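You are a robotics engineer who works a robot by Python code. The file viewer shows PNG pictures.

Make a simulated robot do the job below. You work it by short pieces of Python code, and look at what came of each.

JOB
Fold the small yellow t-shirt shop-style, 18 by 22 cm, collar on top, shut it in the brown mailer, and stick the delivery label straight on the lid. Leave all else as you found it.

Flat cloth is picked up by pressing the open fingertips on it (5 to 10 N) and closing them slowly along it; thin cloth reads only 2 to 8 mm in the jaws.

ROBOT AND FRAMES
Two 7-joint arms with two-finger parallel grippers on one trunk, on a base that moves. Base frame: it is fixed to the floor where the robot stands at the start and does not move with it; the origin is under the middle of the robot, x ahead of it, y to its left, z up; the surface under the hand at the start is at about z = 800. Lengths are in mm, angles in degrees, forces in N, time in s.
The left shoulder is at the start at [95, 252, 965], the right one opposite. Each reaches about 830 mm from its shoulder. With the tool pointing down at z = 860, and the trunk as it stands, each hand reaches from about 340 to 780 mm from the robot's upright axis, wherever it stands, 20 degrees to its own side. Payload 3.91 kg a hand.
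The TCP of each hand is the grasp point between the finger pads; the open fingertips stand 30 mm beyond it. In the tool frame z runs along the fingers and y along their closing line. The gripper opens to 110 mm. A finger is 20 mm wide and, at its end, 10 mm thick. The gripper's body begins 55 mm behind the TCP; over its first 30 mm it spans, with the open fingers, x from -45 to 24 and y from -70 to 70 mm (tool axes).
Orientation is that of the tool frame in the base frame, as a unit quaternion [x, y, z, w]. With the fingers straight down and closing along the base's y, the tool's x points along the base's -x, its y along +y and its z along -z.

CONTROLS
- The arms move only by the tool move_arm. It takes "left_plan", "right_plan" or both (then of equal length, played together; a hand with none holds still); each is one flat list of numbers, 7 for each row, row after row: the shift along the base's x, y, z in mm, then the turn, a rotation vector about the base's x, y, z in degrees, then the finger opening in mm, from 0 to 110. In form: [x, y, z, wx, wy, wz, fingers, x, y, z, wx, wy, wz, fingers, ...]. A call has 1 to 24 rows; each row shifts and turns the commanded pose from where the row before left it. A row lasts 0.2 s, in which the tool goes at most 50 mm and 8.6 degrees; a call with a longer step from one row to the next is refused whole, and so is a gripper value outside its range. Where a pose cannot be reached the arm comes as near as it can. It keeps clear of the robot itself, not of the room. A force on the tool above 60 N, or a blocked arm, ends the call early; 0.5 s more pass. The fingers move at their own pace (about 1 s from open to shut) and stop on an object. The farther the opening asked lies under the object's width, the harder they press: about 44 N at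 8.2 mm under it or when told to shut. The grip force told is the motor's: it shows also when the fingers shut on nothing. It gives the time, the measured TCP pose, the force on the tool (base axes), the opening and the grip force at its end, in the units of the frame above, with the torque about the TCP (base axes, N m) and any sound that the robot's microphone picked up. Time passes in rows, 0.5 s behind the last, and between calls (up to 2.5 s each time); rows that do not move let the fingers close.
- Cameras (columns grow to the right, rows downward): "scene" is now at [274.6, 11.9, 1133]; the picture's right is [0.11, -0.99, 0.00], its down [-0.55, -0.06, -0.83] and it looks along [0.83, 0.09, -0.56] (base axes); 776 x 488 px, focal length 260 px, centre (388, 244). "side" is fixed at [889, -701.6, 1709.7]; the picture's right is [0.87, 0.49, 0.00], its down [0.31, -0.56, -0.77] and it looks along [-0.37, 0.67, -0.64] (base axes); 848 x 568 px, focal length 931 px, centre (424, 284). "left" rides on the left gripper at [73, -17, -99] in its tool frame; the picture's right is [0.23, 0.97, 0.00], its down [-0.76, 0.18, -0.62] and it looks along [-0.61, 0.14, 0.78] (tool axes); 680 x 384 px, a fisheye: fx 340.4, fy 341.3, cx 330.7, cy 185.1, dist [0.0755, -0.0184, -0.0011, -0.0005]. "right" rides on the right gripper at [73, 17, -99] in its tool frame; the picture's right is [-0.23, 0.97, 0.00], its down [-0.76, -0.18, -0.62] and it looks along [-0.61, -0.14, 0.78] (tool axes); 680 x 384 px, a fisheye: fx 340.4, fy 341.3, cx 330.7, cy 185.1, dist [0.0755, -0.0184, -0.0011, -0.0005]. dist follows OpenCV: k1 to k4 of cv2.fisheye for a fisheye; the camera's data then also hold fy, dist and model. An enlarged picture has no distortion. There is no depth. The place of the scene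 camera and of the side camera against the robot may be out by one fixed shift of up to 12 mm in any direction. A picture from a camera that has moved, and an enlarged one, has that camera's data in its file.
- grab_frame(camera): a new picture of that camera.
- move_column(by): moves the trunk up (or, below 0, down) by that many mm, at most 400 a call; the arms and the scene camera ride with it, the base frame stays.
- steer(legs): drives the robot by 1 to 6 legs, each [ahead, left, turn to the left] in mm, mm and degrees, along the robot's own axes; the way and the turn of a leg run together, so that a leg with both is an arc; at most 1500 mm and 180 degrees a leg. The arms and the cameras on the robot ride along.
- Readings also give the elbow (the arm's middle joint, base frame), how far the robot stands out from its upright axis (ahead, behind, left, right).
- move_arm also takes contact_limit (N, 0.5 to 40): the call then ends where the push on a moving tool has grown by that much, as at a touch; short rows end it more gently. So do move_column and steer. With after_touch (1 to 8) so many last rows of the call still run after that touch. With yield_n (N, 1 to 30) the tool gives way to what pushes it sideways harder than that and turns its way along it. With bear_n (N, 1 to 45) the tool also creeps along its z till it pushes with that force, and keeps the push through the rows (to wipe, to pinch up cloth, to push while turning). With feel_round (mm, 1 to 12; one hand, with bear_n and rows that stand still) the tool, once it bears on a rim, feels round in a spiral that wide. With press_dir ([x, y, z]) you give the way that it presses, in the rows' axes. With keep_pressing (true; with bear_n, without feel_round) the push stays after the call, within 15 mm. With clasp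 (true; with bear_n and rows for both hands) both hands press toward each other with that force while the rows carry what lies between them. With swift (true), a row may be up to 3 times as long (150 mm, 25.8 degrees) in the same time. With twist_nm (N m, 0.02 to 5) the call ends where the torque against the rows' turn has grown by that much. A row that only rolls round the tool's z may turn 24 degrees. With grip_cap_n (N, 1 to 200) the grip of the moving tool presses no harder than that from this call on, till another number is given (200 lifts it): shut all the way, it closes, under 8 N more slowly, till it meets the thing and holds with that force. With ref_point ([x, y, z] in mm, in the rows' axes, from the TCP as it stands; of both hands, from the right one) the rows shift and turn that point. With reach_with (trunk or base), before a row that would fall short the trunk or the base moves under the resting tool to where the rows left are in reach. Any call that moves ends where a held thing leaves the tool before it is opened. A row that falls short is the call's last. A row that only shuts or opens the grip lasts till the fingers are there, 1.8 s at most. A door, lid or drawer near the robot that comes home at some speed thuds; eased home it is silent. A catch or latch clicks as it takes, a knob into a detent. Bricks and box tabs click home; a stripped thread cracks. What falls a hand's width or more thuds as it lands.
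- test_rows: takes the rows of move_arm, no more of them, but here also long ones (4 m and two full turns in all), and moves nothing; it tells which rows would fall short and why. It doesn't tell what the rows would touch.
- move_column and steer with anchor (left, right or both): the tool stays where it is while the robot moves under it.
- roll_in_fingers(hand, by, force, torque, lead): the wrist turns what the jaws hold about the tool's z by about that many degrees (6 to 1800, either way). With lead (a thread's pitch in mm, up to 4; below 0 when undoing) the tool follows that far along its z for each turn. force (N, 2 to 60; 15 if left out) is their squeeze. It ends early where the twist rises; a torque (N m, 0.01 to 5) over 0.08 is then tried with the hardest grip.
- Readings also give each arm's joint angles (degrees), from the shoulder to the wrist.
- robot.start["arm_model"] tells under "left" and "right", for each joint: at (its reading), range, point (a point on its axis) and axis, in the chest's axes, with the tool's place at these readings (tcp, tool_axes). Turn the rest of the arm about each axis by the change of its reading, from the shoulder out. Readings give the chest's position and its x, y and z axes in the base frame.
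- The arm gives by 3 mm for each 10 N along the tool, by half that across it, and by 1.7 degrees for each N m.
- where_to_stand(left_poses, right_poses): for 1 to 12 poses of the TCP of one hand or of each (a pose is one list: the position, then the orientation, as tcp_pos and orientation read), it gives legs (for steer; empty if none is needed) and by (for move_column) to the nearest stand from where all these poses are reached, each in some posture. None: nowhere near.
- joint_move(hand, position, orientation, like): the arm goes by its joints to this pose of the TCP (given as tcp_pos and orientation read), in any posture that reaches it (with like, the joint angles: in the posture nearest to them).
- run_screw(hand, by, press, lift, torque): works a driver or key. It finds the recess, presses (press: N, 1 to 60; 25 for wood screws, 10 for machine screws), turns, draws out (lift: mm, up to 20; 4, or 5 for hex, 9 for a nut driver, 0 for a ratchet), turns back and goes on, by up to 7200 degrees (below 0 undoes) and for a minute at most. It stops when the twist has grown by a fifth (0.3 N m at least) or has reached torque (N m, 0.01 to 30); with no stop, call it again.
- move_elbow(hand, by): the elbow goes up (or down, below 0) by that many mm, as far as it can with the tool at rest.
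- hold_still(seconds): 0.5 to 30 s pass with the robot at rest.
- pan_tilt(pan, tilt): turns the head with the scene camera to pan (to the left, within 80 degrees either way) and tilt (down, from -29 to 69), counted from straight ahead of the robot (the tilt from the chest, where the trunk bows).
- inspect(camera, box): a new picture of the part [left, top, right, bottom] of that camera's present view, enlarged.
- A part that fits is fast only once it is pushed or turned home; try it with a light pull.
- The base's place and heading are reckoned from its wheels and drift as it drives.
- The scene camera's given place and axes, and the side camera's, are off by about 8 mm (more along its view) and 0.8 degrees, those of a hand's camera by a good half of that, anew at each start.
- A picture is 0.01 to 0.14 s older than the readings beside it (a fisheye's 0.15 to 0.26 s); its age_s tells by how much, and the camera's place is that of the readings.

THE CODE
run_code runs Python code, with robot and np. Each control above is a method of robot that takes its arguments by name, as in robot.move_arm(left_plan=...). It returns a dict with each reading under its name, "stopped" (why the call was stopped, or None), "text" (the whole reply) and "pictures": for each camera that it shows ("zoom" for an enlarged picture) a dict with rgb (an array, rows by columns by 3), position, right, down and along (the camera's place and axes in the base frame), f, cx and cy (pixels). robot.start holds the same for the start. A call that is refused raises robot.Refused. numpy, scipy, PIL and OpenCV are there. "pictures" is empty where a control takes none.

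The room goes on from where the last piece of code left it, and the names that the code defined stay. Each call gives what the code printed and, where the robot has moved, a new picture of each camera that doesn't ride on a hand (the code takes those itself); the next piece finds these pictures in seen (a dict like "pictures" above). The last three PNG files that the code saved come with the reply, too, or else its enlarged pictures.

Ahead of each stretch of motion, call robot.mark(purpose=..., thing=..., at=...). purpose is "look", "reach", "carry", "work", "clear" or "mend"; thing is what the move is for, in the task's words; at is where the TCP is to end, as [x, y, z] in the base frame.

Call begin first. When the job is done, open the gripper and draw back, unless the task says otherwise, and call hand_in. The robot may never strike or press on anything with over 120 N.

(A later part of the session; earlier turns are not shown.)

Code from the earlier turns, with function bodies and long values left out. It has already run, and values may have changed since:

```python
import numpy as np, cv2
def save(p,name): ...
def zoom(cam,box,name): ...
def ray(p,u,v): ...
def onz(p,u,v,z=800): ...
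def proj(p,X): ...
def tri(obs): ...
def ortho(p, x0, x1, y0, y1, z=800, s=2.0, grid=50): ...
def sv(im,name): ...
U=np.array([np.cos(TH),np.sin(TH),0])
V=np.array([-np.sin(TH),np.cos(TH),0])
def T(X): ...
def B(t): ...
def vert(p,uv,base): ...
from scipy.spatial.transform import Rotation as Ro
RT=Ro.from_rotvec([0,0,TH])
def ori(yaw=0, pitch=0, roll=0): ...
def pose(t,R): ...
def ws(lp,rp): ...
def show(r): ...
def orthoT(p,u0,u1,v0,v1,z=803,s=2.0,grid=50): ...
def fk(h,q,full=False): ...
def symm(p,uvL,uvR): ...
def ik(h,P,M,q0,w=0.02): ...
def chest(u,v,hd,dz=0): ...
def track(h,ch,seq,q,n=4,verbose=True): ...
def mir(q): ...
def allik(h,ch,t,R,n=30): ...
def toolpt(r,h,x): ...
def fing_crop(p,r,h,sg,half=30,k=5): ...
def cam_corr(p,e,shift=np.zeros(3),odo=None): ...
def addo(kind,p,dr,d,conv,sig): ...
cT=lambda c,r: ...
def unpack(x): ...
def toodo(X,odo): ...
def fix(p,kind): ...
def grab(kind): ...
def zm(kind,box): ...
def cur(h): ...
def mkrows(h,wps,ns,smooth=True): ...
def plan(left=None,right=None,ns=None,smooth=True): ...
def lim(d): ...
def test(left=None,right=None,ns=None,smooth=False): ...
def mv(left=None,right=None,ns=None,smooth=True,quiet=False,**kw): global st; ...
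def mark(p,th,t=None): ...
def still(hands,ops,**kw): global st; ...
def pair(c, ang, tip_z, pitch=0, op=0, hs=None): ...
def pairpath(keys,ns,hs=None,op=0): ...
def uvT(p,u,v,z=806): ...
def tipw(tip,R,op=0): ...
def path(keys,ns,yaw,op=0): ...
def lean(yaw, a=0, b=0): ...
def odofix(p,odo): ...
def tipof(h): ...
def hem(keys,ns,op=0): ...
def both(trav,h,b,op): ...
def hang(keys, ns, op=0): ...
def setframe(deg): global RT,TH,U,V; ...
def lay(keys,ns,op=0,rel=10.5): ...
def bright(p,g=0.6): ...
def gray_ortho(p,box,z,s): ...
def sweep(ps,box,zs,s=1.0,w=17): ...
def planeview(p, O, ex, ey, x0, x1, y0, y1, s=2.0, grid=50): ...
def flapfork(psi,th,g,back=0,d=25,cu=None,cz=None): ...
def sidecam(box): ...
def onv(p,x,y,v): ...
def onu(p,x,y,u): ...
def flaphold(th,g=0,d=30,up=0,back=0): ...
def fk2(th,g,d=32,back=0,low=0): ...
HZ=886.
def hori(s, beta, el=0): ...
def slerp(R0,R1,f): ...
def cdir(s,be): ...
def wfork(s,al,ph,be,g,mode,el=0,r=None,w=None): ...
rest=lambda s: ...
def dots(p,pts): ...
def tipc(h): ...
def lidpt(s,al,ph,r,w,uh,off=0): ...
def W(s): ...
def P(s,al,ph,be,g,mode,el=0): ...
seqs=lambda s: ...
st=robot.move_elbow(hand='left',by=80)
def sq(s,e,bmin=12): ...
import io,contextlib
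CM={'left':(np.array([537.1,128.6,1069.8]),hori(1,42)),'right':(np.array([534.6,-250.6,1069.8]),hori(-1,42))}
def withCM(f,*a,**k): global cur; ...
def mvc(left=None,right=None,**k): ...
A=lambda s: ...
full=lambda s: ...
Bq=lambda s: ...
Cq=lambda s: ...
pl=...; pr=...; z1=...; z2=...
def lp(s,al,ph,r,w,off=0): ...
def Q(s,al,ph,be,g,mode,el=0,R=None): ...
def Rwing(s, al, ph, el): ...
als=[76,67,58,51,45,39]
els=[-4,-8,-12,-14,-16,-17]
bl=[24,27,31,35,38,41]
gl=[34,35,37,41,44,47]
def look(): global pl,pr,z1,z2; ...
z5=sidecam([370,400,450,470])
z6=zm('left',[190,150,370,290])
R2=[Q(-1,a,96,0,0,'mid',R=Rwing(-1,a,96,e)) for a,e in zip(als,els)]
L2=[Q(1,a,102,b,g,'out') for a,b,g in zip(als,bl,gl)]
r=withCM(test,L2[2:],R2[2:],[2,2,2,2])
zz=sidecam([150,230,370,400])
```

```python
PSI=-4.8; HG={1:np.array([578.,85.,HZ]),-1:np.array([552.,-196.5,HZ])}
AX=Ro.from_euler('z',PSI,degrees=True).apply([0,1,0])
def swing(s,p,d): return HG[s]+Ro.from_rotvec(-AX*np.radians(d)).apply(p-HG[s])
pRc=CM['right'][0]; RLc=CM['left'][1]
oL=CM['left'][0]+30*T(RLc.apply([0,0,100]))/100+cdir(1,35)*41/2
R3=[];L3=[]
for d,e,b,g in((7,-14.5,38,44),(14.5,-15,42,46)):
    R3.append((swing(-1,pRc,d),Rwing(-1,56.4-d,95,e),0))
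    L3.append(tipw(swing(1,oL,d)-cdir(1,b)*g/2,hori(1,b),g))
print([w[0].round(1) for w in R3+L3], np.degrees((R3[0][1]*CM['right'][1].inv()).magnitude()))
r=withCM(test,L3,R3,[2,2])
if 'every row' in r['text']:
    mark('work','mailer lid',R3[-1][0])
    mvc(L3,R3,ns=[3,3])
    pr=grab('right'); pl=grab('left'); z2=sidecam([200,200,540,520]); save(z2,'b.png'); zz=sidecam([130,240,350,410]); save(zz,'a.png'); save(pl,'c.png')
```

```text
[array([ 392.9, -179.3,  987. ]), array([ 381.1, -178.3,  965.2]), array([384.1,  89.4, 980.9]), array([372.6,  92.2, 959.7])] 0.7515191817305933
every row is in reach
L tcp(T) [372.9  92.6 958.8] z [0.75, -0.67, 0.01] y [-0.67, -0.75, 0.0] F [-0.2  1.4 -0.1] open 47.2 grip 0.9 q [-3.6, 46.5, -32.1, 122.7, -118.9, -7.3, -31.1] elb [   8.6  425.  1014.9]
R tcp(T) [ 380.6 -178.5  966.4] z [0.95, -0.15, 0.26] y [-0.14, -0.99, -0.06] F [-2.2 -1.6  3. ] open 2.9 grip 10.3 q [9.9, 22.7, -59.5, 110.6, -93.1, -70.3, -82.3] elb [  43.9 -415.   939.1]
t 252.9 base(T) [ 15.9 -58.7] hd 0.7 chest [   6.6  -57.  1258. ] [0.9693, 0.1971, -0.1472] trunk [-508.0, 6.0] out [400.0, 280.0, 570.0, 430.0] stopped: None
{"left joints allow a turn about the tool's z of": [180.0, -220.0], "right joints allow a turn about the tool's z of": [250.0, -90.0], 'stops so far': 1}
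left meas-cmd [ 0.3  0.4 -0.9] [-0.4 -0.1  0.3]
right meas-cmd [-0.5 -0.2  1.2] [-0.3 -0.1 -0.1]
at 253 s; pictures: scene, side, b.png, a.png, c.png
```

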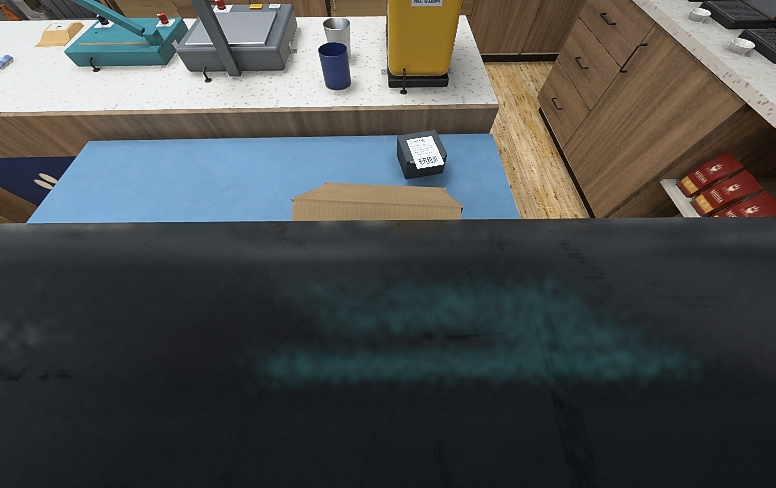

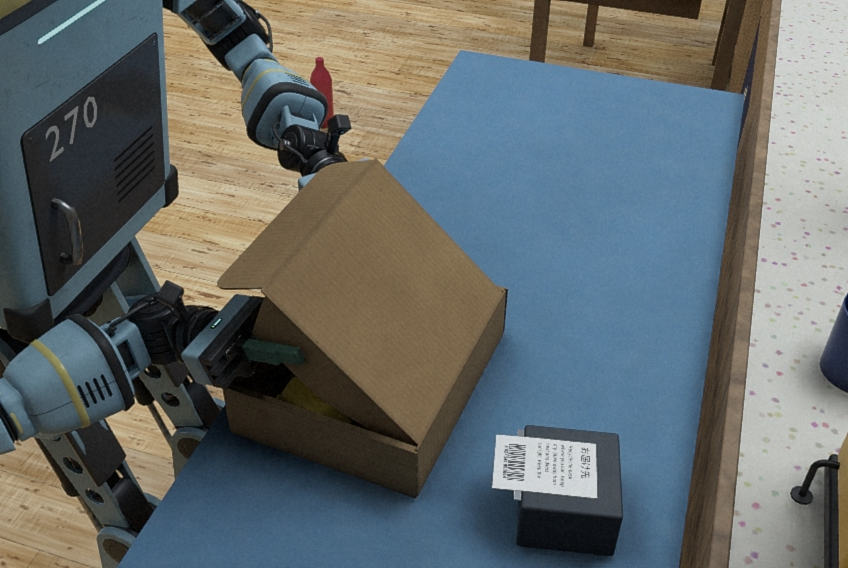

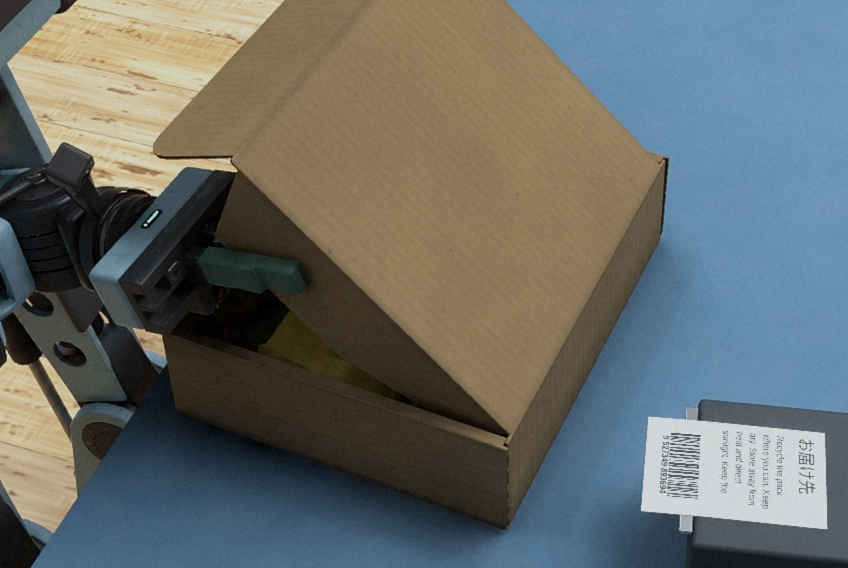

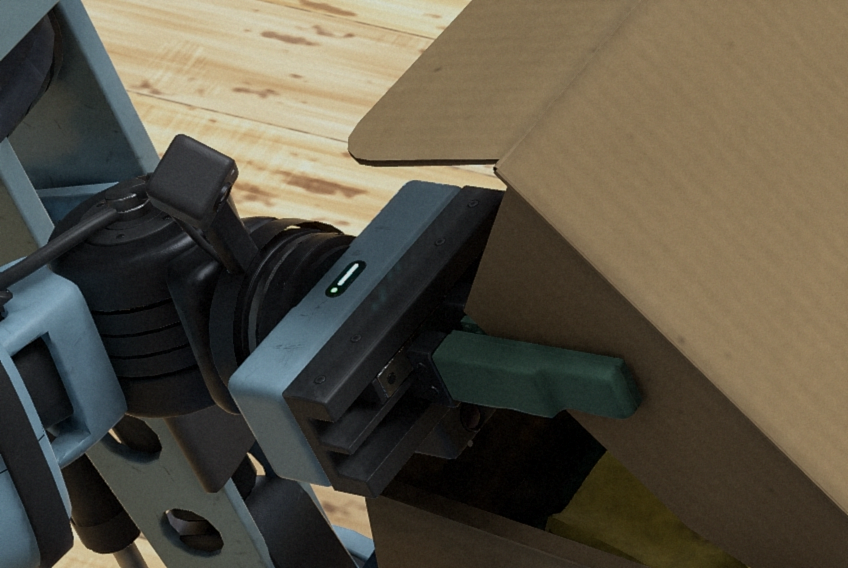

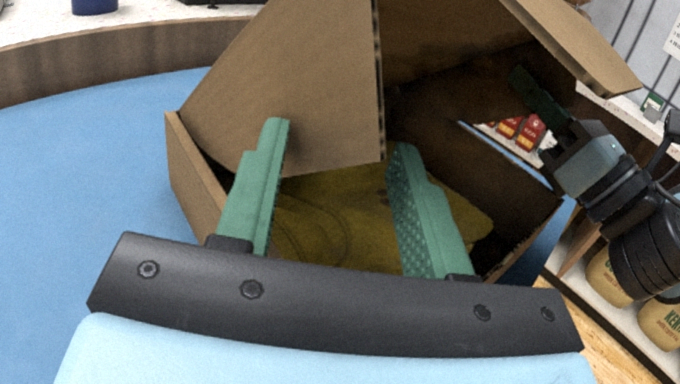

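```python
HC=np.array([562.5,-53.2,886.]); LL=249.
def boxp(x,y,z): return HC+Ro.from_euler('z',PSI,degrees=True).apply([x,y,z])
def vb(al,ps,d1,d2,gB=0,gF=0,vo=0,info=False):
    a=np.radians(al); e=np.radians(al-ps)
    C=np.array([-LL*np.cos(a),LL*np.sin(a)])
    Bp=C+d1*np.array([np.cos(a),-np.sin(a)])+(1.5+gB)*np.array([np.sin(a),np.cos(a)])
    Fp=C+d2*np.array([-np.cos(e),np.sin(e)])+(1.5+gF)*np.array([np.sin(e),np.cos(e)])
    D=Bp-Fp; g=np.linalg.norm(D); pit=np.degrees(np.arctan2(D[1],D[0])); M=(Bp+Fp)/2
    R=Ro.from_euler('z',PSI,degrees=True)*lean(90,pit,0)
    if info:
        tipf=C+76*np.array([-np.cos(e),np.sin(e)]); print('al',al,'ps',ps,'g',round(g),'pitch',round(pit),'F',Fp.round(),'flap tip',tipf.round(1),'rad',round(np.linalg.norm(tipf),1))
    return tipw(boxp(M[0],vo,M[1]+1.0),R,g)
for x in [(42,62,45,50,1,4),(33,64,48,50),(26,75,52,50),(22,92,56,48),(19,103,60,46),(16,104,60,46),(12,102,60,46)]: w=vb(*x,info=True)
V0=vb(42,62,45,50,1,5); R0=CM['left'][1]
print(np.degrees((V0[1]*R0.inv()).magnitude()))
t0=CM['left'][0]+30*T(R0.apply([0,0,100]))/100
Lw=[tipw(t0+55*np.array([-0.743,0.669,0]),R0,50),tipw([350,168,980],slerp(R0,V0[1],0.15),60),tipw([362,165,1085],slerp(R0,V0[1],0.55),75),tipw([372,30,1105],slerp(R0,V0[1],0.92),V0[2]),(V0[0]+[0,0,25],V0[1],V0[2]),V0]
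ns=[3,3,6,6,3,3]
print(withCM(lambda:lim(plan(Lw,None,ns))))
r=withCM(test,Lw,None,ns,True)
r=withCM(test,Lw+[vb(33,64,48,50),vb(26,75,52,50),vb(22,92,56,48),vb(19,103,60,46),vb(12,102,60,46)],None,[1,1,2,2,1,1,1,1,1,1,1])
```

```text
al 42 ps 62 g 86 pitch -11 F [-234.  155.] flap tip [-256.5  140.6] rad 292.5
al 33 ps 64 g 85 pitch 0 F [-252.  111.] flap tip [-274.    96.5] rad 290.5
al 26 ps 75 g 83 pitch 11 F [-258.   72.] flap tip [-273.7   51.8] rad 278.5
al 22 ps 92 g 75 pitch 20 F [-249.   49.] flap tip [-256.9   21.9] rad 257.8
al 19 ps 103 g 69 pitch 23 F [-242.   35.] flap tip [-243.4    5.5] rad 243.4
al 16 ps 104 g 69 pitch 27 F [-242.   23.] flap tip [-242.    -7.3] rad 242.1
al 12 ps 102 g 70 pitch 30 F [-245.    6.] flap tip [-243.6  -24.2] rad 244.8
106.48154867603935
{'left_plan': (np.float64(34.9), np.float64(7.1), 24)}
left hand would fall short: row 13, 14, 15, 16, 17, 18, 19, 20, 21 (row 13: joint 2, 5 at its end (1 is at the shoulder); short by 4.0 mm and 2.0 degrees; another posture of the arm reaches the last pose; with reach_with the robot looks for a place from which the rows are in reach)
left hand would fall short: row 5, 6, 7, 8, 9, 10, 11, 12, 13 (row 5: joint 2, 5 at its end (1 is at the shoulder); short by 58.0 mm and 15.0 degrees; another posture of the arm reaches the last pose; with reach_with the robot looks for a place from which the rows are in reach)
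at 253 s; pictures: scene, side
```

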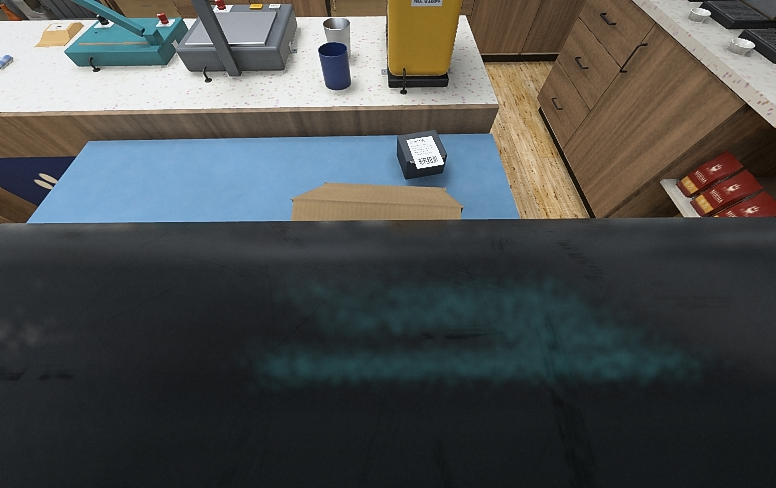

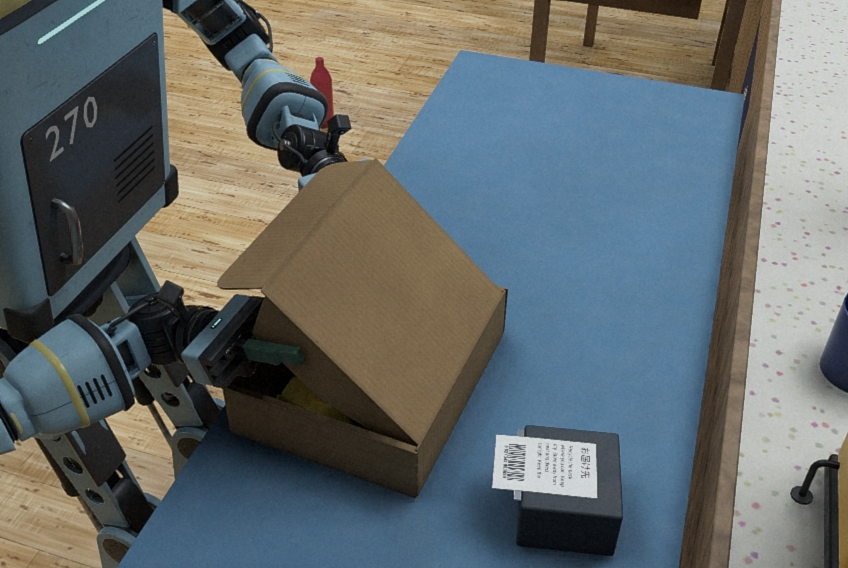

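```python
def qt(L,R,ns,sm=True):
    with contextlib.redirect_stdout(io.StringIO()): r=withCM(test,L,R,ns,sm)
    return r['text'][:170]
ch2=(np.array(st['chest position']),np.array(st['chest axes']).T)
for q0 in ([80,40,-90,110,-115,85,0],[30,30,-30,110,-160,70,0],[30,30,-30,110,20,-70,160],[30,30,-30,110,20,-70,-160]):
    track('left',ch2,[(V0[0].round(),V0[1]),(vb(16,104,60,46)[0].round(),vb(16,104,60,46)[1])],np.array(q0))
W1=tipw(t0+55*np.array([-0.743,0.669,0]),R0,50)
tail=[(V0[0]+[0,0,25],V0[1],V0[2]),V0]
for nm,mid in {
 'a':[tipw([370,170,975],hori(1,65,15),60),tipw([385,165,1080],hori(1,85,50),75),tipw([375,30,1105],hori(1,95,88),V0[2])],
 'b':[tipw([370,170,1000],hori(1,70,0),60),tipw([385,150,1100],hori(1,90,30),75),tipw([375,30,1105],hori(1,95,80),V0[2])],
 'c':[tipw([360,175,960],hori(1,50,28),60),tipw([385,190,1040],hori(1,80,70),75),tipw([375,60,1105],hori(1,95,90),V0[2])],
 'd':[tipw([400,200,975],hori(1,60,20),60),tipw([440,190,1070],hori(1,85,60),75),tipw([390,40,1105],hori(1,95,90),V0[2])],
 'e':[tipw([360,175,1030],hori(1,60,-5),60),tipw([385,120,1130],hori(1,85,10),75),tipw([375,10,1105],hori(1,95,65),V0[2])],
}.items(): print(nm,qt([W1]+mid+tail,None,[2,4,6,7,3,2]))
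```

```text
l [ 377.  -38. 1063.] q [97, 18, -89, 102, -80, 93, -10] err 0.0 0.0 elb [ 358.  262. 1245.]
l [338. -34. 952.] q [95, 14, -114, 127, -133, 84, 27] err 0.0 0.0 elb [ 359.  245. 1223.]
l [ 377.  -38. 1063.] q [84, 16, -75, 102, -89, 106, -8] err 0.0 0.0 elb [ 351.  254. 1183.]
l [338. -34. 952.] q [93, 15, -113, 127, -134, 85, 26] err 0.0 0.0 elb [ 358.  248. 1214.]
l [ 377.  -38. 1063.] q [77, 13, -66, 102, 84, -114, 171] err 0.4 0.1 elb [ 342.  240. 1144.]
l [338. -34. 952.] q [44, 15, -69, 127, 15, -113, 162] err 0.0 0.0 elb [230. 253. 993.]
l [ 377.  -38. 1063.] q [84, 15, -74, 111, 90, -107, -171] err 43.1 8.5 elb [ 352.  247. 1181.]
l [338. -34. 952.] q [106, 8, -123, 127, 51, -74, -144] err 0.0 0.0 elb [ 363.  214. 1281.]
a left hand would fall short: row 7, 8, 9, 10, 11, 12, 13, 14, 15, 18 (row 7: joint 3, 5 at its end (1 is at the shoulder); short by 3.0 mm and 1.0 degrees; another posture
b left hand would fall short: row 9, 10, 11, 12, 13, 14, 15, 16, 17, 18, 19 (row 9: joint 3, 5 at its end (1 is at the shoulder); short by 26.0 mm and 6.0 degrees; another 
c every row is in reach
d left hand would fall short: row 7, 8, 9, 10, 11, 12, 13, 14, 15 (row 7: joint 3, 5 at its end (1 is at the shoulder); short by 13.0 mm and 6.0 degrees; another posture of
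e left hand would fall short: row 11, 12, 13, 14, 15, 16, 17, 18, 19, 20, 21, 22, 23, 24 (row 11: joint 3, 5 at its end (1 is at the shoulder); short by 19.0 mm and 5.0 deg
at 253 s; pictures: scene, side
```

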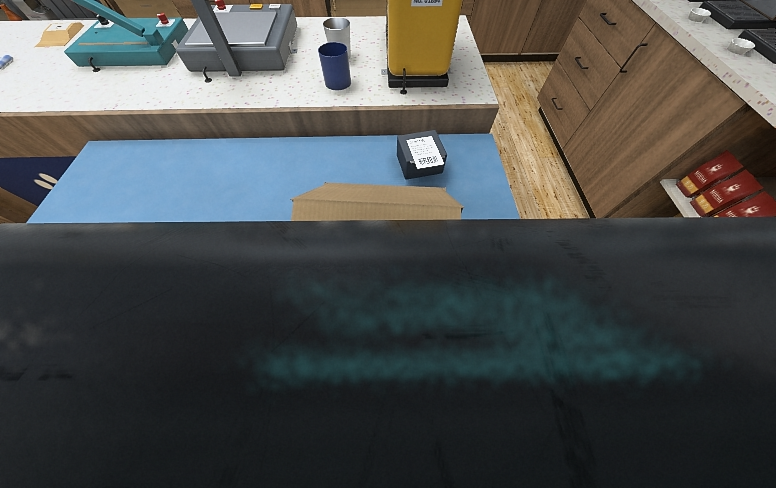

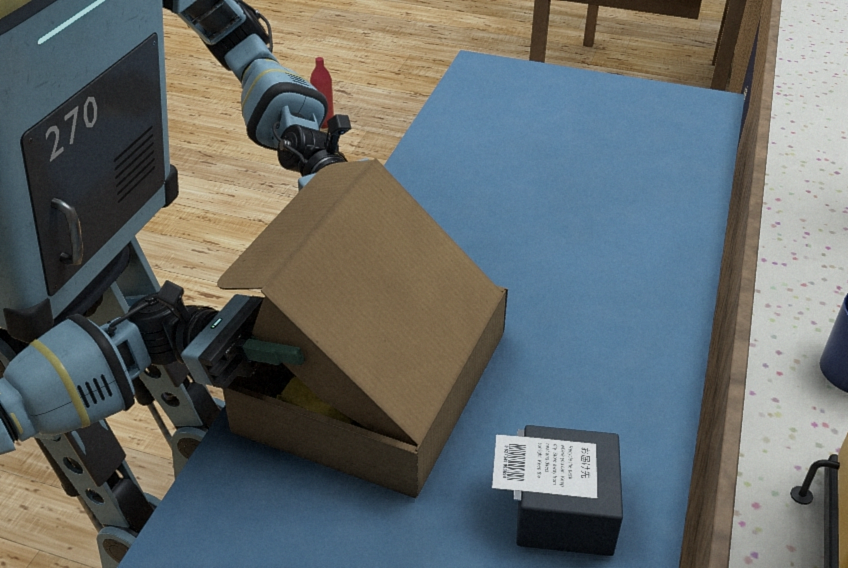

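```python
from scipy.spatial import cKDTree
def bx(x0,x1,y0,y1,z0,z1,d=5):
    ax=[np.linspace(a,b,max(2,int(abs(b-a)/d)+2)) for a,b in((x0,x1),(y0,y1),(z0,z1))]
    G=np.stack(np.meshgrid(*ax,indexing='ij'),-1); m=np.zeros(G.shape[:3],bool); m[[0,-1]]=True; m[:,[0,-1]]=True; m[:,:,[0,-1]]=True
    return G[m]
def handpts(h,g):
    cy=-17 if h=='left' else 17; P={}
    P['fing']=np.vstack([bx(-10,10,sg*g/2,sg*(g/2+10),5,30,4) for sg in(1,-1)]+[bx(-10,10,sg*g/2,sg*(g/2+16),-55,5,4) for sg in(1,-1)])
    P['body']=np.vstack([bx(-24,24,-70,70,-100,-55,7),bx(-45,-24,-30,30,-100,-55,7),bx(-38,38,-38,38,-150,-100,8),bx(-55,55,-55,55,-240,-150,12)])
    P['cam']=np.vstack([bx(58,95,cy-20,cy+20,-125,-90,7),bx(24,60,cy-10,cy+10,-125,-105,7)])
    return P
def boxpts(al,ps,ph=90):
    a=np.radians(al); e=np.radians(al-ps); er=np.array([-np.cos(a),0,np.sin(a)]); ni=np.array([-np.sin(a),0,-np.cos(a)]); ef=np.array([-np.cos(e),0,np.sin(e)]); pts={}
    pts['lid']=[er*r+[0,y,0] for r in np.arange(0,250,5) for y in np.arange(-143,144,5.5)]
    pts['flap']=[er*249+ef*d+[0,y,0] for d in np.linspace(0,76,17) for y in np.arange(-137.5,138,5)]
    pts['wing']=[er*r+ni*w+[0,s*143,0] for s in(1,-1) for r in np.arange(2,244,4) for w in np.arange(0,73,4) if w<=np.interp(r,[0,4,14,35,66,112,218,243],[0,11,25,39,53,72,72,0])]
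    pts['wall']=np.vstack([bx(-253,1,s*145,s*154,-85,-1) for s in(1,-1)]+[bx(-253,-250,-154,154,-85,-1),bx(-2,1,-154,154,-85,0)])
    return {k:cKDTree(boxp(0,0,0)+Ro.from_euler('z',PSI,degrees=True).apply(np.array(v))) for k,v in pts.items()}
def clear(h,wps,ns,obs,smooth=True,step=1):
    rows=withCM(mkrows,h,wps,ns,smooth); p,R=CM[h][0].copy(),CM[h][1]; out=[]
    for i,rw in enumerate(rows):
        p=p+np.array([rw[:3]@U,rw[:3]@V,rw[2]]); R=Ro.from_rotvec(np.radians(rw[3:6]))*R
        M=(RT.inv()*R).as_matrix(); best=(1e9,)
        for k,Pp in handpts(h,rw[6]).items():
            Wd=p+Pp@M.T
            for o,t in obs.items():
                d=t.query(Wd)[0].min()
                if d<best[0]: best=(d,k,o)
        out.append(f'{i+1}:{best[0]:.0f}{best[1][0]}{best[2][:2]}')
    print(' '.join(out))
ob=boxpts(42,62)
midc=[tipw([360,175,960],hori(1,50,28),60),tipw([385,190,1040],hori(1,80,70),75),tipw([375,60,1105],hori(1,95,90),V0[2])]
Lw=[W1]+midc+tail; ns=[2,4,7,5,3,3]
print(withCM(lambda:lim(plan(Lw,None,ns)))); clear('left',Lw,ns,ob); print(qt(Lw,None,ns))
print(qt(Lw+[vb(33,64,48,50),vb(26,75,52,50),vb(22,92,56,48),vb(19,103,60,46),vb(12,102,60,46)],None,[1,3,5,3,2,1,1,2,2,1,2],False))
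```

```text
{'left_plan': (np.float64(45.0), np.float64(7.3), 24)}
1:3fwi 2:21fwi 3:30fwi 4:37fwi 5:47fwi 6:52fwi 7:53fwi 8:53fwi 9:56fwi 10:61fwi 11:61ffl 12:64ffl 13:70ffl 14:67ffl 15:57ffl 16:50fli 17:55ffl 18:61ffl 19:52ffl 20:37fli 21:22fli 22:14fli 23:8fli 24:3fli
every row is in reach
every row is in reach
at 253 s; pictures: scene, side
```

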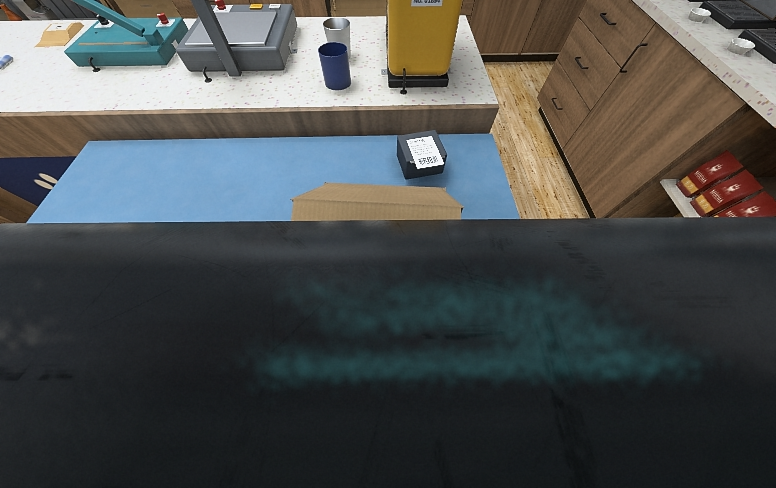

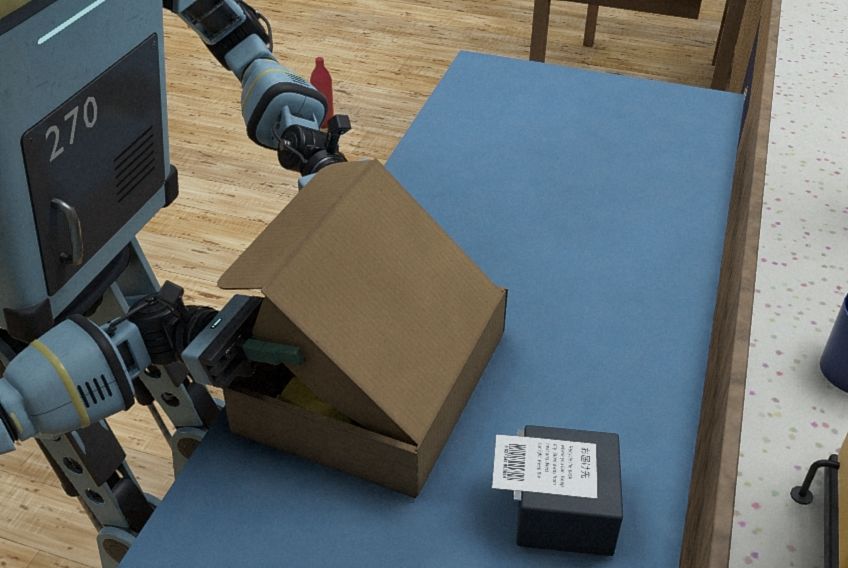

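```python
Vh=(V0[0]+[0,0,5],V0[1],V0[2])
Lw=[W1]+midc+[tail[0],Vh]; ns=[2,4,7,5,3,3]
mark('reach','mailer lid',Vh[0])
mvc(Lw,None,ns=ns)
pl=grab('left'); z2=sidecam([200,140,540,520]); save(z2,'a.png'); save(pl,'b.png'); pr=grab('right'); save(pr,'c.png')
```

```text
L tcp(T) [ 377.1  -37.7 1068.4] z [-0.2, 0.02, -0.98] y [-0.98, 0.08, 0.2] F [ 0.2 -0.2  0.1] open 87.1 grip 0.0 q [93.5, 17.5, -84.2, 101.7, -82.4, 97.3, -8.9] elb [ 357.2  260.4 1228.9]
R tcp(T) [ 380.7 -178.6  965.3] z [0.96, -0.15, 0.26] y [-0.14, -0.99, -0.06] F [-1.5 -0.1  1.2] open 2.9 grip 10.0 q [9.9, 22.9, -59.5, 110.8, -92.9, -70.0, -82.3] elb [  43.7 -416.   938.9]
t 258.0 base(T) [ 15.9 -58.7] hd 0.7 chest [   7.4  -57.1 1257.6] [0.9689, 0.197, -0.1499] trunk [-508.0, 6.0] out [460.0, 280.0, 380.0, 430.0] stopped: None
{"left joints allow a turn about the tool's z of": [160.0, -180.0], 'stops so far': 1}
left meas-cmd [ 0. -0.  0.] [0.1 0.1 0. ]
right meas-cmd [-0.4 -0.3  0.1] [-0.1  0.2  0.2]
at 258 s; pictures: scene, side, a.png, b.png, c.png
```

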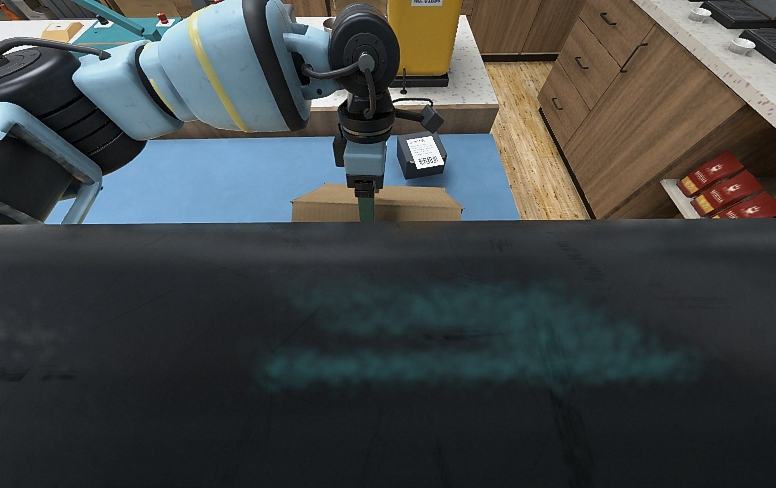

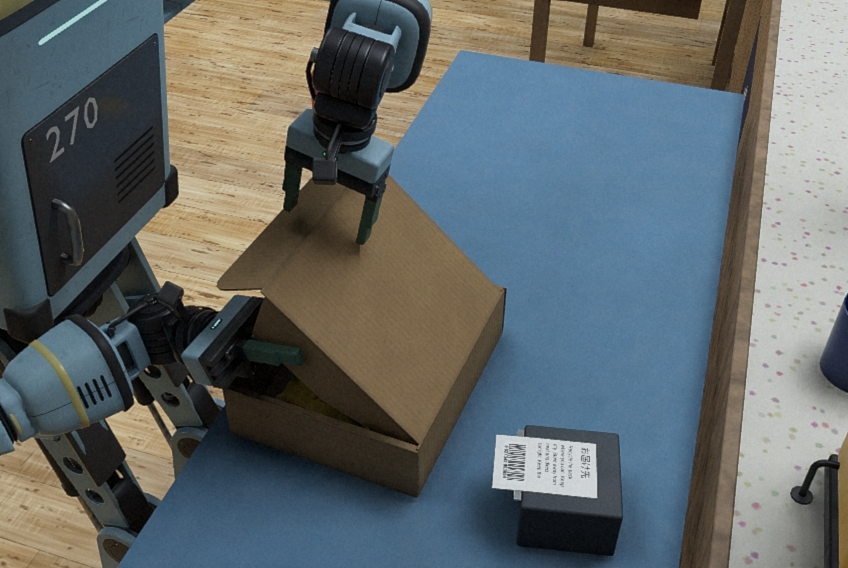

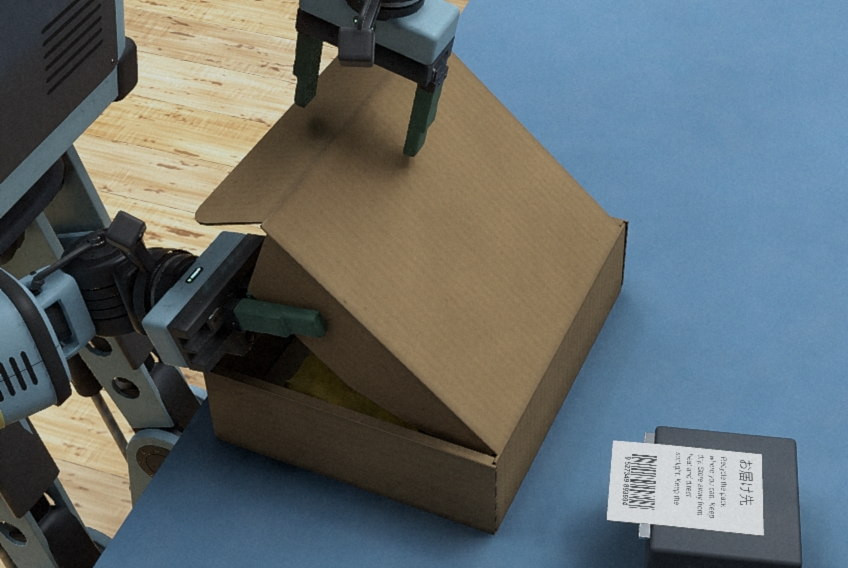

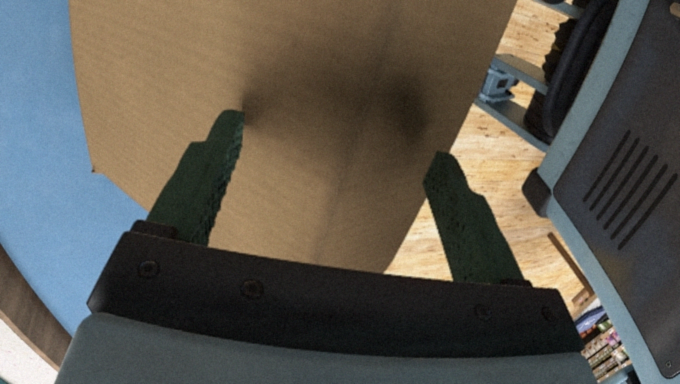

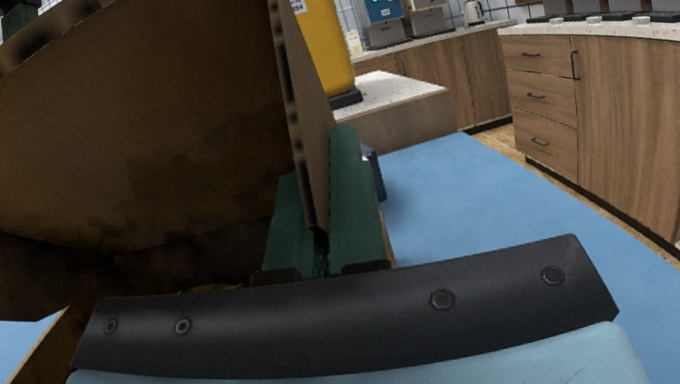

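```python
BLp=T(onz(z2,626,221,885)); BRp=T(onz(z2,496,459,885)); print(BLp,BRp)
PSI=-4.5; HC=np.array([560.5,-52.5,886.])
Rs=Ro.from_euler('z',PSI,degrees=True)*lean(180,4,22)
S0=tipw(boxp(1.5+10+3+5,0,-36),Rs,100)
pR,RR=CM['right']; tR=pR+30*T(RR.apply([0,0,100]))/100; print(tR,S0[0])
ob=boxpts(42.5,62)
ob['disp']=cKDTree(bx(640,770,-240,-110,800,878)); ob['xlab']=cKDTree(bx(625,660,-222,-140,876,878))
def Rp(b1=20,b2=45,e2=15):
  return [(pR,RR,22),tipw(tR+[-38,2,2],hori(-1,0,-12),30),tipw([335,-196,972],hori(-1,b1,-4),40),tipw([350,-272,962],hori(-1,b2,e2),55),tipw([470,-305,935],slerp(hori(-1,b2,e2),Rs,0.6),80),tipw([574,-245,880],slerp(hori(-1,b2,e2),Rs,0.95),100),tipw(boxp(24,-90,-32),Rs,100),S0]
ns=[1,2,3,4,6,4,3,3]
print(withCM(lambda:lim(plan(None,Rp(),ns)))); clear('right',Rp(),ns,ob)
print(qt(None,Rp(),[1,2,3,4,6,4,2,2]))
track('right',ch2,[(pR.round(),RR)]+[(w[0].round(),w[1]) for w in Rp()[1:]],np.array(st['right_joint angles']))
```

```text
[572.3 101.2 885. ] [ 548.6 -198.7  885. ]
[ 409.7 -182.9  973. ] [577.  -65.  877.7]
{'right_plan': (np.float64(41.7), np.float64(7.9), 26)}
1:6fwi 2:11fwi 3:13fwi 4:11fwi 5:9fwi 6:13fwi 7:19fwi 8:34fwi 9:54fwi 10:67fwi 11:71fwi 12:74fwi 13:75fwi 14:76fwi 15:74fwi 16:72fli 17:63fwi 18:45fli 19:28fwi 20:19fwa 21:16fwa 22:14fwa 23:8bwi 24:4bli 25:2bli 26:3bli
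every row is in reach
r [ 381. -178.  965.] q [9, 22, -59, 110, -93, -70, -82] err 0.0 0.0 elb [  41. -413.  938.]
r [ 342. -181.  969.] q [4, 30, -60, 120, -92, -64, -85] err 0.0 0.0 elb [  14. -454.  954.]
r [ 307. -206.  970.] q [3, 50, -62, 131, -85, -50, -77] err 0.0 0.0 elb [  12. -549. 1022.]
r [ 330. -292.  970.] q [13, 80, -55, 132, -88, -17, -43] err 0.0 0.0 elb [  41. -634. 1177.]
r [ 456. -319.  958.] q [88, 68, -106, 116, 68, -29, -137] err 0.0 0.0 elb [ 167. -608. 1220.]
r [ 570. -256.  907.] q [81, 36, -93, 74, 95, -54, -145] err 0.0 0.0 elb [ 293. -486. 1170.]
r [ 574. -155.  882.] q [78, 21, -89, 64, 89, -57, -137] err 0.0 0.0 elb [ 321. -407. 1141.]
r [577. -65. 878.] q [77, 8, -87, 54, 85, -58, -133] err 0.0 0.0 elb [ 332. -330. 1132.]
at 258 s; pictures: scene, side
```

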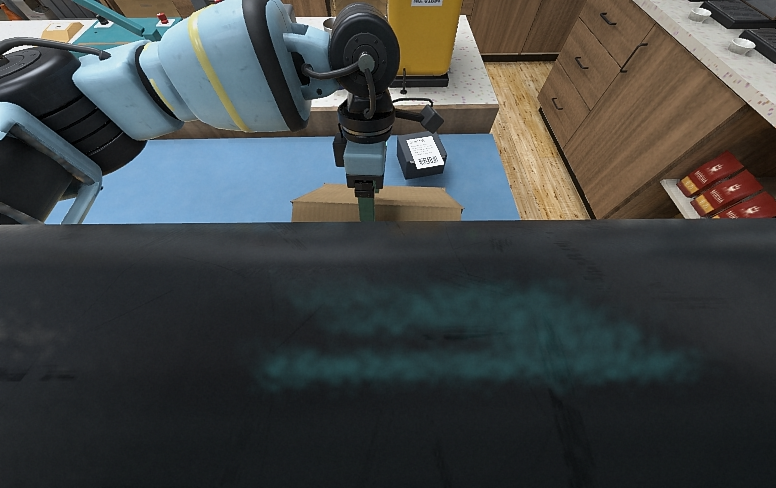

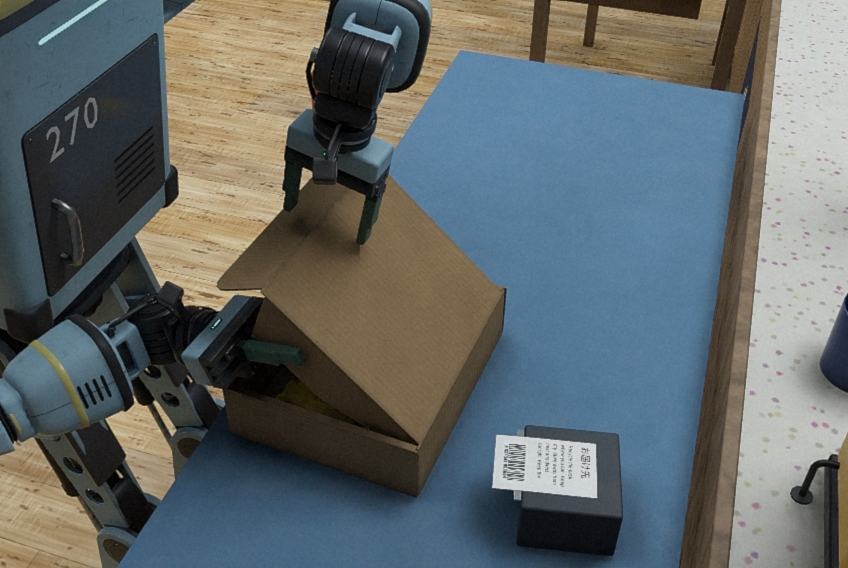

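```python
Va=vb(42.5,62,45,50,0,5)
LW=[Va,Va,Va,vb(40,62,45,50,0,5),vb(35,62,46,50,0,5),vb(31,62,48,50,0,4),vb(30,62,48,50,0,3),vb(30,62,48,50,0,3)]
ns=[1,2,3,4,6,4,2,2]
RW=Rp(); RW[0]=(pR,RR,22)
ob2=boxpts(30,62); ob2['disp']=ob['disp']; ob2['xlab']=ob['xlab']
clear('right',RW,ns,ob2); print(withCM(lambda:lim(plan(LW,RW,ns))))
t_=qt(LW,RW,ns); print(t_)
if 'every row' in t_:
    mark('reach','brown mailer',S0[0])
    mvc(LW,RW,ns=ns)
    pl=grab('left'); z2=sidecam([180,140,560,520]); save(z2,'a.png'); save(pl,'b.png'); pr=grab('right'); save(pr,'c.png')
```

```text
1:1fli 2:1bfl 3:2bfl 4:1ffl 5:2ffl 6:4fwi 7:10fwi 8:31fwi 9:53fwi 10:66fwi 11:71fwi 12:74fwi 13:75fwi 14:76fwi 15:75fli 16:74fli 17:66fli 18:51fli 19:30fwa 20:19fwa 21:15fwa 22:10fwa 23:6fwa 24:4fwa
{'left_plan': (np.float64(5.0), np.float64(1.1), 24), 'right_plan': (np.float64(57.1), np.float64(7.9), 24)}
every row is in reach
Traceback (most recent call last):
  File "code119", line 10, in <module>
    mvc(LW,RW,ns=ns)
    ~~~^^^^^^^^^^^^^
  File "code103", line 9, in mvc
    r=withCM(mv,left=left,right=right,**k)
  File "code103", line 6, in withCM
    try: return f(*a,**k)
                ~^^^^^^^^
  File "code17", line 34, in mv
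    assert all(a<=50 and b<=(24 if kw.get('roll') else 8.6) for a,b,c in l.values()),l
           ~~~^^^^^^^^^^^^^^^^^^^^^^^^^^^^^^^^^^^^^^^^^^^^^^^^^^^^^^^^^^^^^^^^^^^^^^
AssertionError: {'left_plan': (np.float64(5.0), np.float64(1.1), 24), 'right_plan': (np.float64(57.1), np.float64(7.9), 24)}
at 258 s; pictures: scene, side
```

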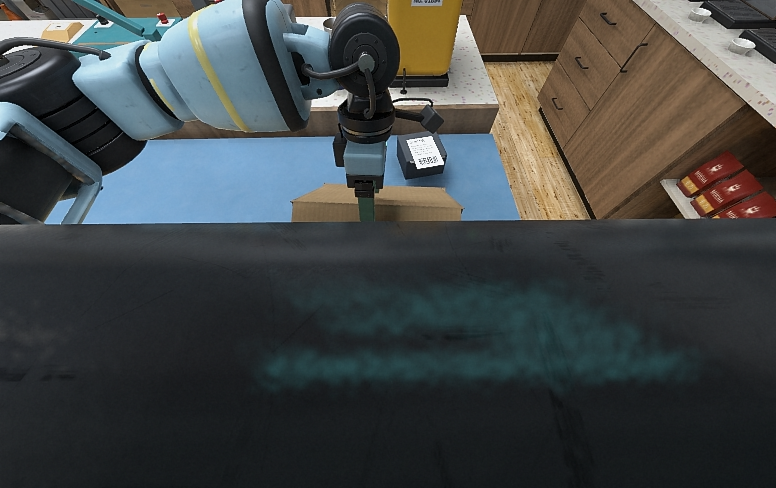

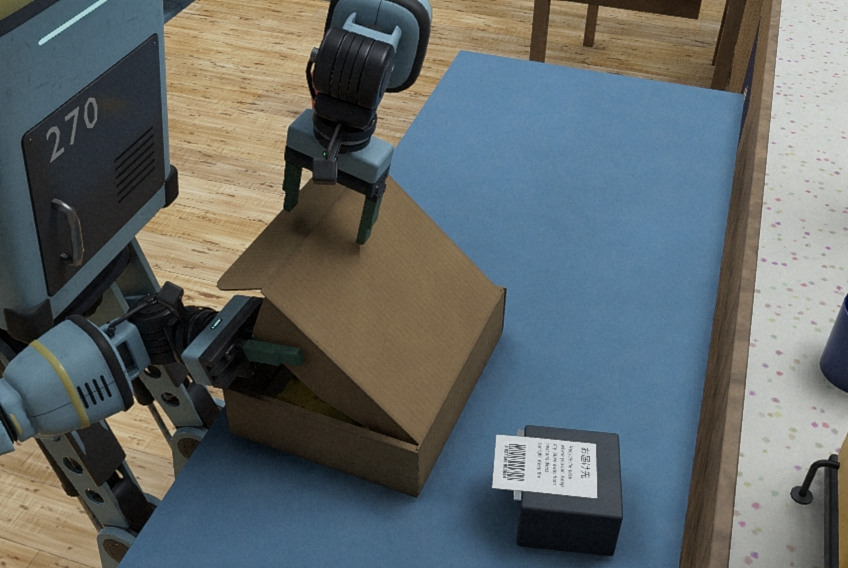

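```python
ns=[1,2,3,4,6,4,4]
RW2=RW[:6]+[tipw(boxp(24,-50,-35),Rs,100)]; LW2=LW[:7]
print(withCM(lambda:lim(plan(LW2,RW2,ns)))); clear('right',RW2,ns,ob2)
t_=qt(LW2,RW2,ns); print(t_)
if 'every row' in t_:
    mark('reach','brown mailer',S0[0])
    mvc(LW2,RW2,ns=ns)
    pl=grab('left'); z2=sidecam([180,140,560,520]); save(z2,'a.png'); save(pl,'b.png'); pr=grab('right'); save(pr,'c.png')
```

```text
{'left_plan': (np.float64(5.3), np.float64(1.1), 24), 'right_plan': (np.float64(43.6), np.float64(7.9), 24)}
1:1fli 2:1bfl 3:2bfl 4:1ffl 5:2ffl 6:4fwi 7:10fwi 8:31fwi 9:53fwi 10:66fwi 11:71fwi 12:74fwi 13:75fwi 14:76fwi 15:75fli 16:74fli 17:65fli 18:48fwi 19:28fwa 20:19fwa 21:17fwa 22:16fwa 23:13fwa 24:9fwa
every row is in reach
L tcp(T) [ 345.4  -35.3 1019.2] z [-0.01, 0.0, -1.0] y [-1.0, 0.08, 0.01] F [ 0.2 -0.1  0.4] open 87.1 grip 0.2 q [90.4, 19.7, -89.9, 115.5, -97.8, 90.9, 2.1] elb [ 352.8  272.6 1208.9]
R tcp(T) [ 577.2 -115.2  878.5] z [0.1, 0.36, -0.93] y [-0.08, -0.93, -0.37] F [ 0.1 -0.1  0.1] open 100.3 grip 0.1 q [85.4, 14.4, -105.1, 59.7, 101.5, -48.9, -135.4] elb [ 341.7 -369.  1171.8]
t 263.6 base(T) [ 15.9 -58.6] hd 0.7 chest [   7.4  -57.  1257.7] [0.969, 0.1969, -0.1493] trunk [-508.0, 6.0] out [640.0, 280.0, 390.0, 390.0] stopped: None
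{"left joints allow a turn about the tool's z of": [170.0, -170.0], "right joints allow a turn about the tool's z of": [330.0, -30.0], 'stops so far': 1}
left meas-cmd [1.1 0.2 0.4] [ 0.   0.3 -0. ]
right meas-cmd [-0.3  0.  -0.2] [-0.3  0.1 -0.1]
at 264 s; pictures: scene, side, a.png, b.png, c.png
```

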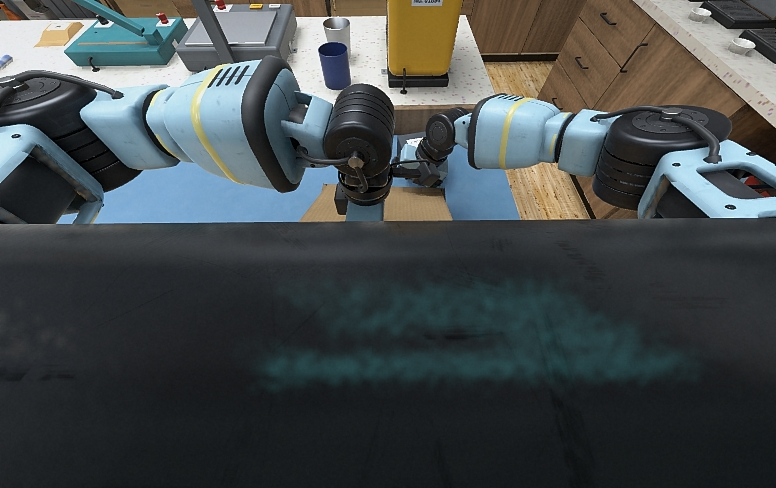

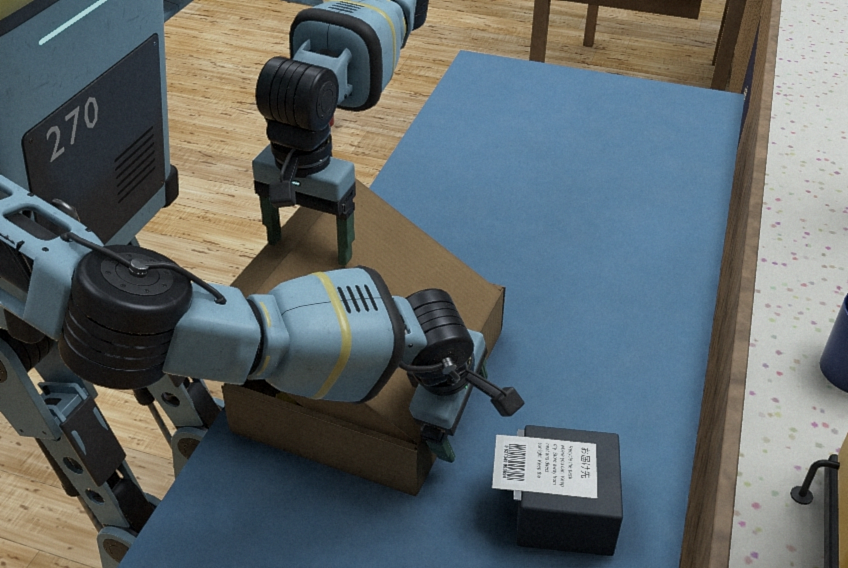

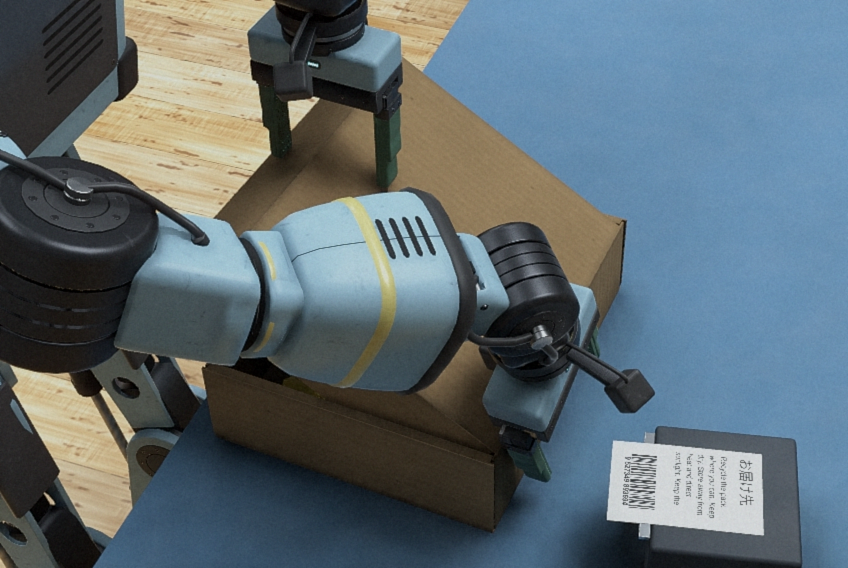

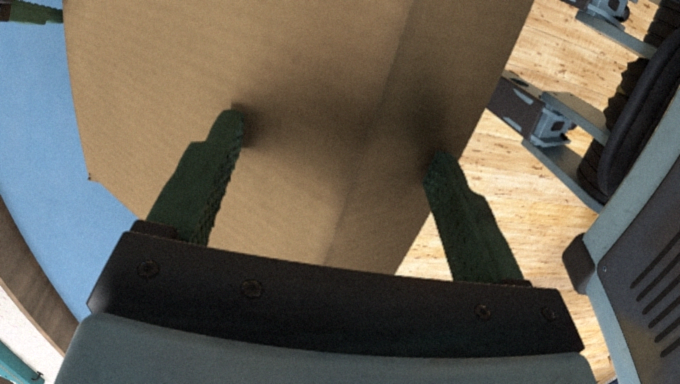

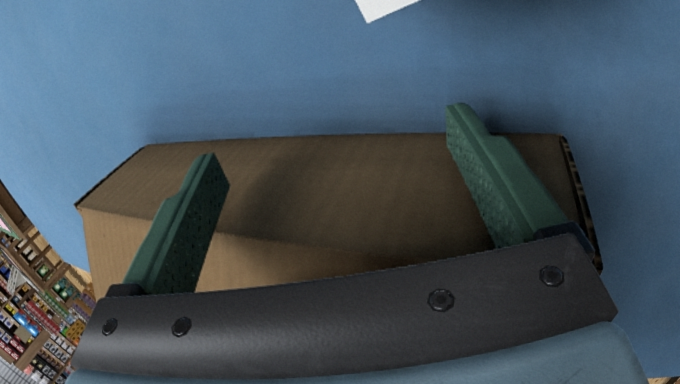

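```python
a,b=T(onz(pr,147,145,800.5)),T(onz(pr,562,135,800.5)); print(a,b,T(onz(pr,76,207,885)),np.degrees(np.arctan2(-(a[0]-b[0]),a[1]-b[1])))
print('side',T(onz(z2,626,221,885)),T(onz(z2,493,531,800)),T(onz(z2,204,366,885)))
for sg in(1,-1):
    print([T(toolpt(st,'right',[-10,sg*55,z])).round(1).tolist() for z in(30,0,-25)])
# model lines into the left hand picture
def overlay(p,al,ps):
    a=np.radians(al); e=np.radians(al-ps); C=np.array([-LL*np.cos(a),LL*np.sin(a)]); F=C+76*np.array([-np.cos(e),np.sin(e)])
    pts=[B(boxp(x,y,z)) for x,z in(C,F,(-251.5,-1),(0,0)) for y in np.arange(-140,141,20)]
    return dots(p,pts)
sv(overlay(pl,30,62),'a.png'); sv(overlay(z2,30,62),'b.png')
```

```text
[573.8 105.  800.5] [ 551.1 -205.2  800.5] [569.9 108.6 885. ] -4.180581303596805
side [572.3 101.2 885. ] [ 548.  -202.3  800. ] [ 295.1 -184.6  885. ]
[[566.1, -154.3, 829.7], [563.2, -165.1, 857.5], [560.7, -174.2, 880.7]]
[[574.4, -52.4, 870.4], [571.4, -63.2, 898.2], [569.0, -72.3, 921.4]]
at 264 s; pictures: a.png, b.png
```

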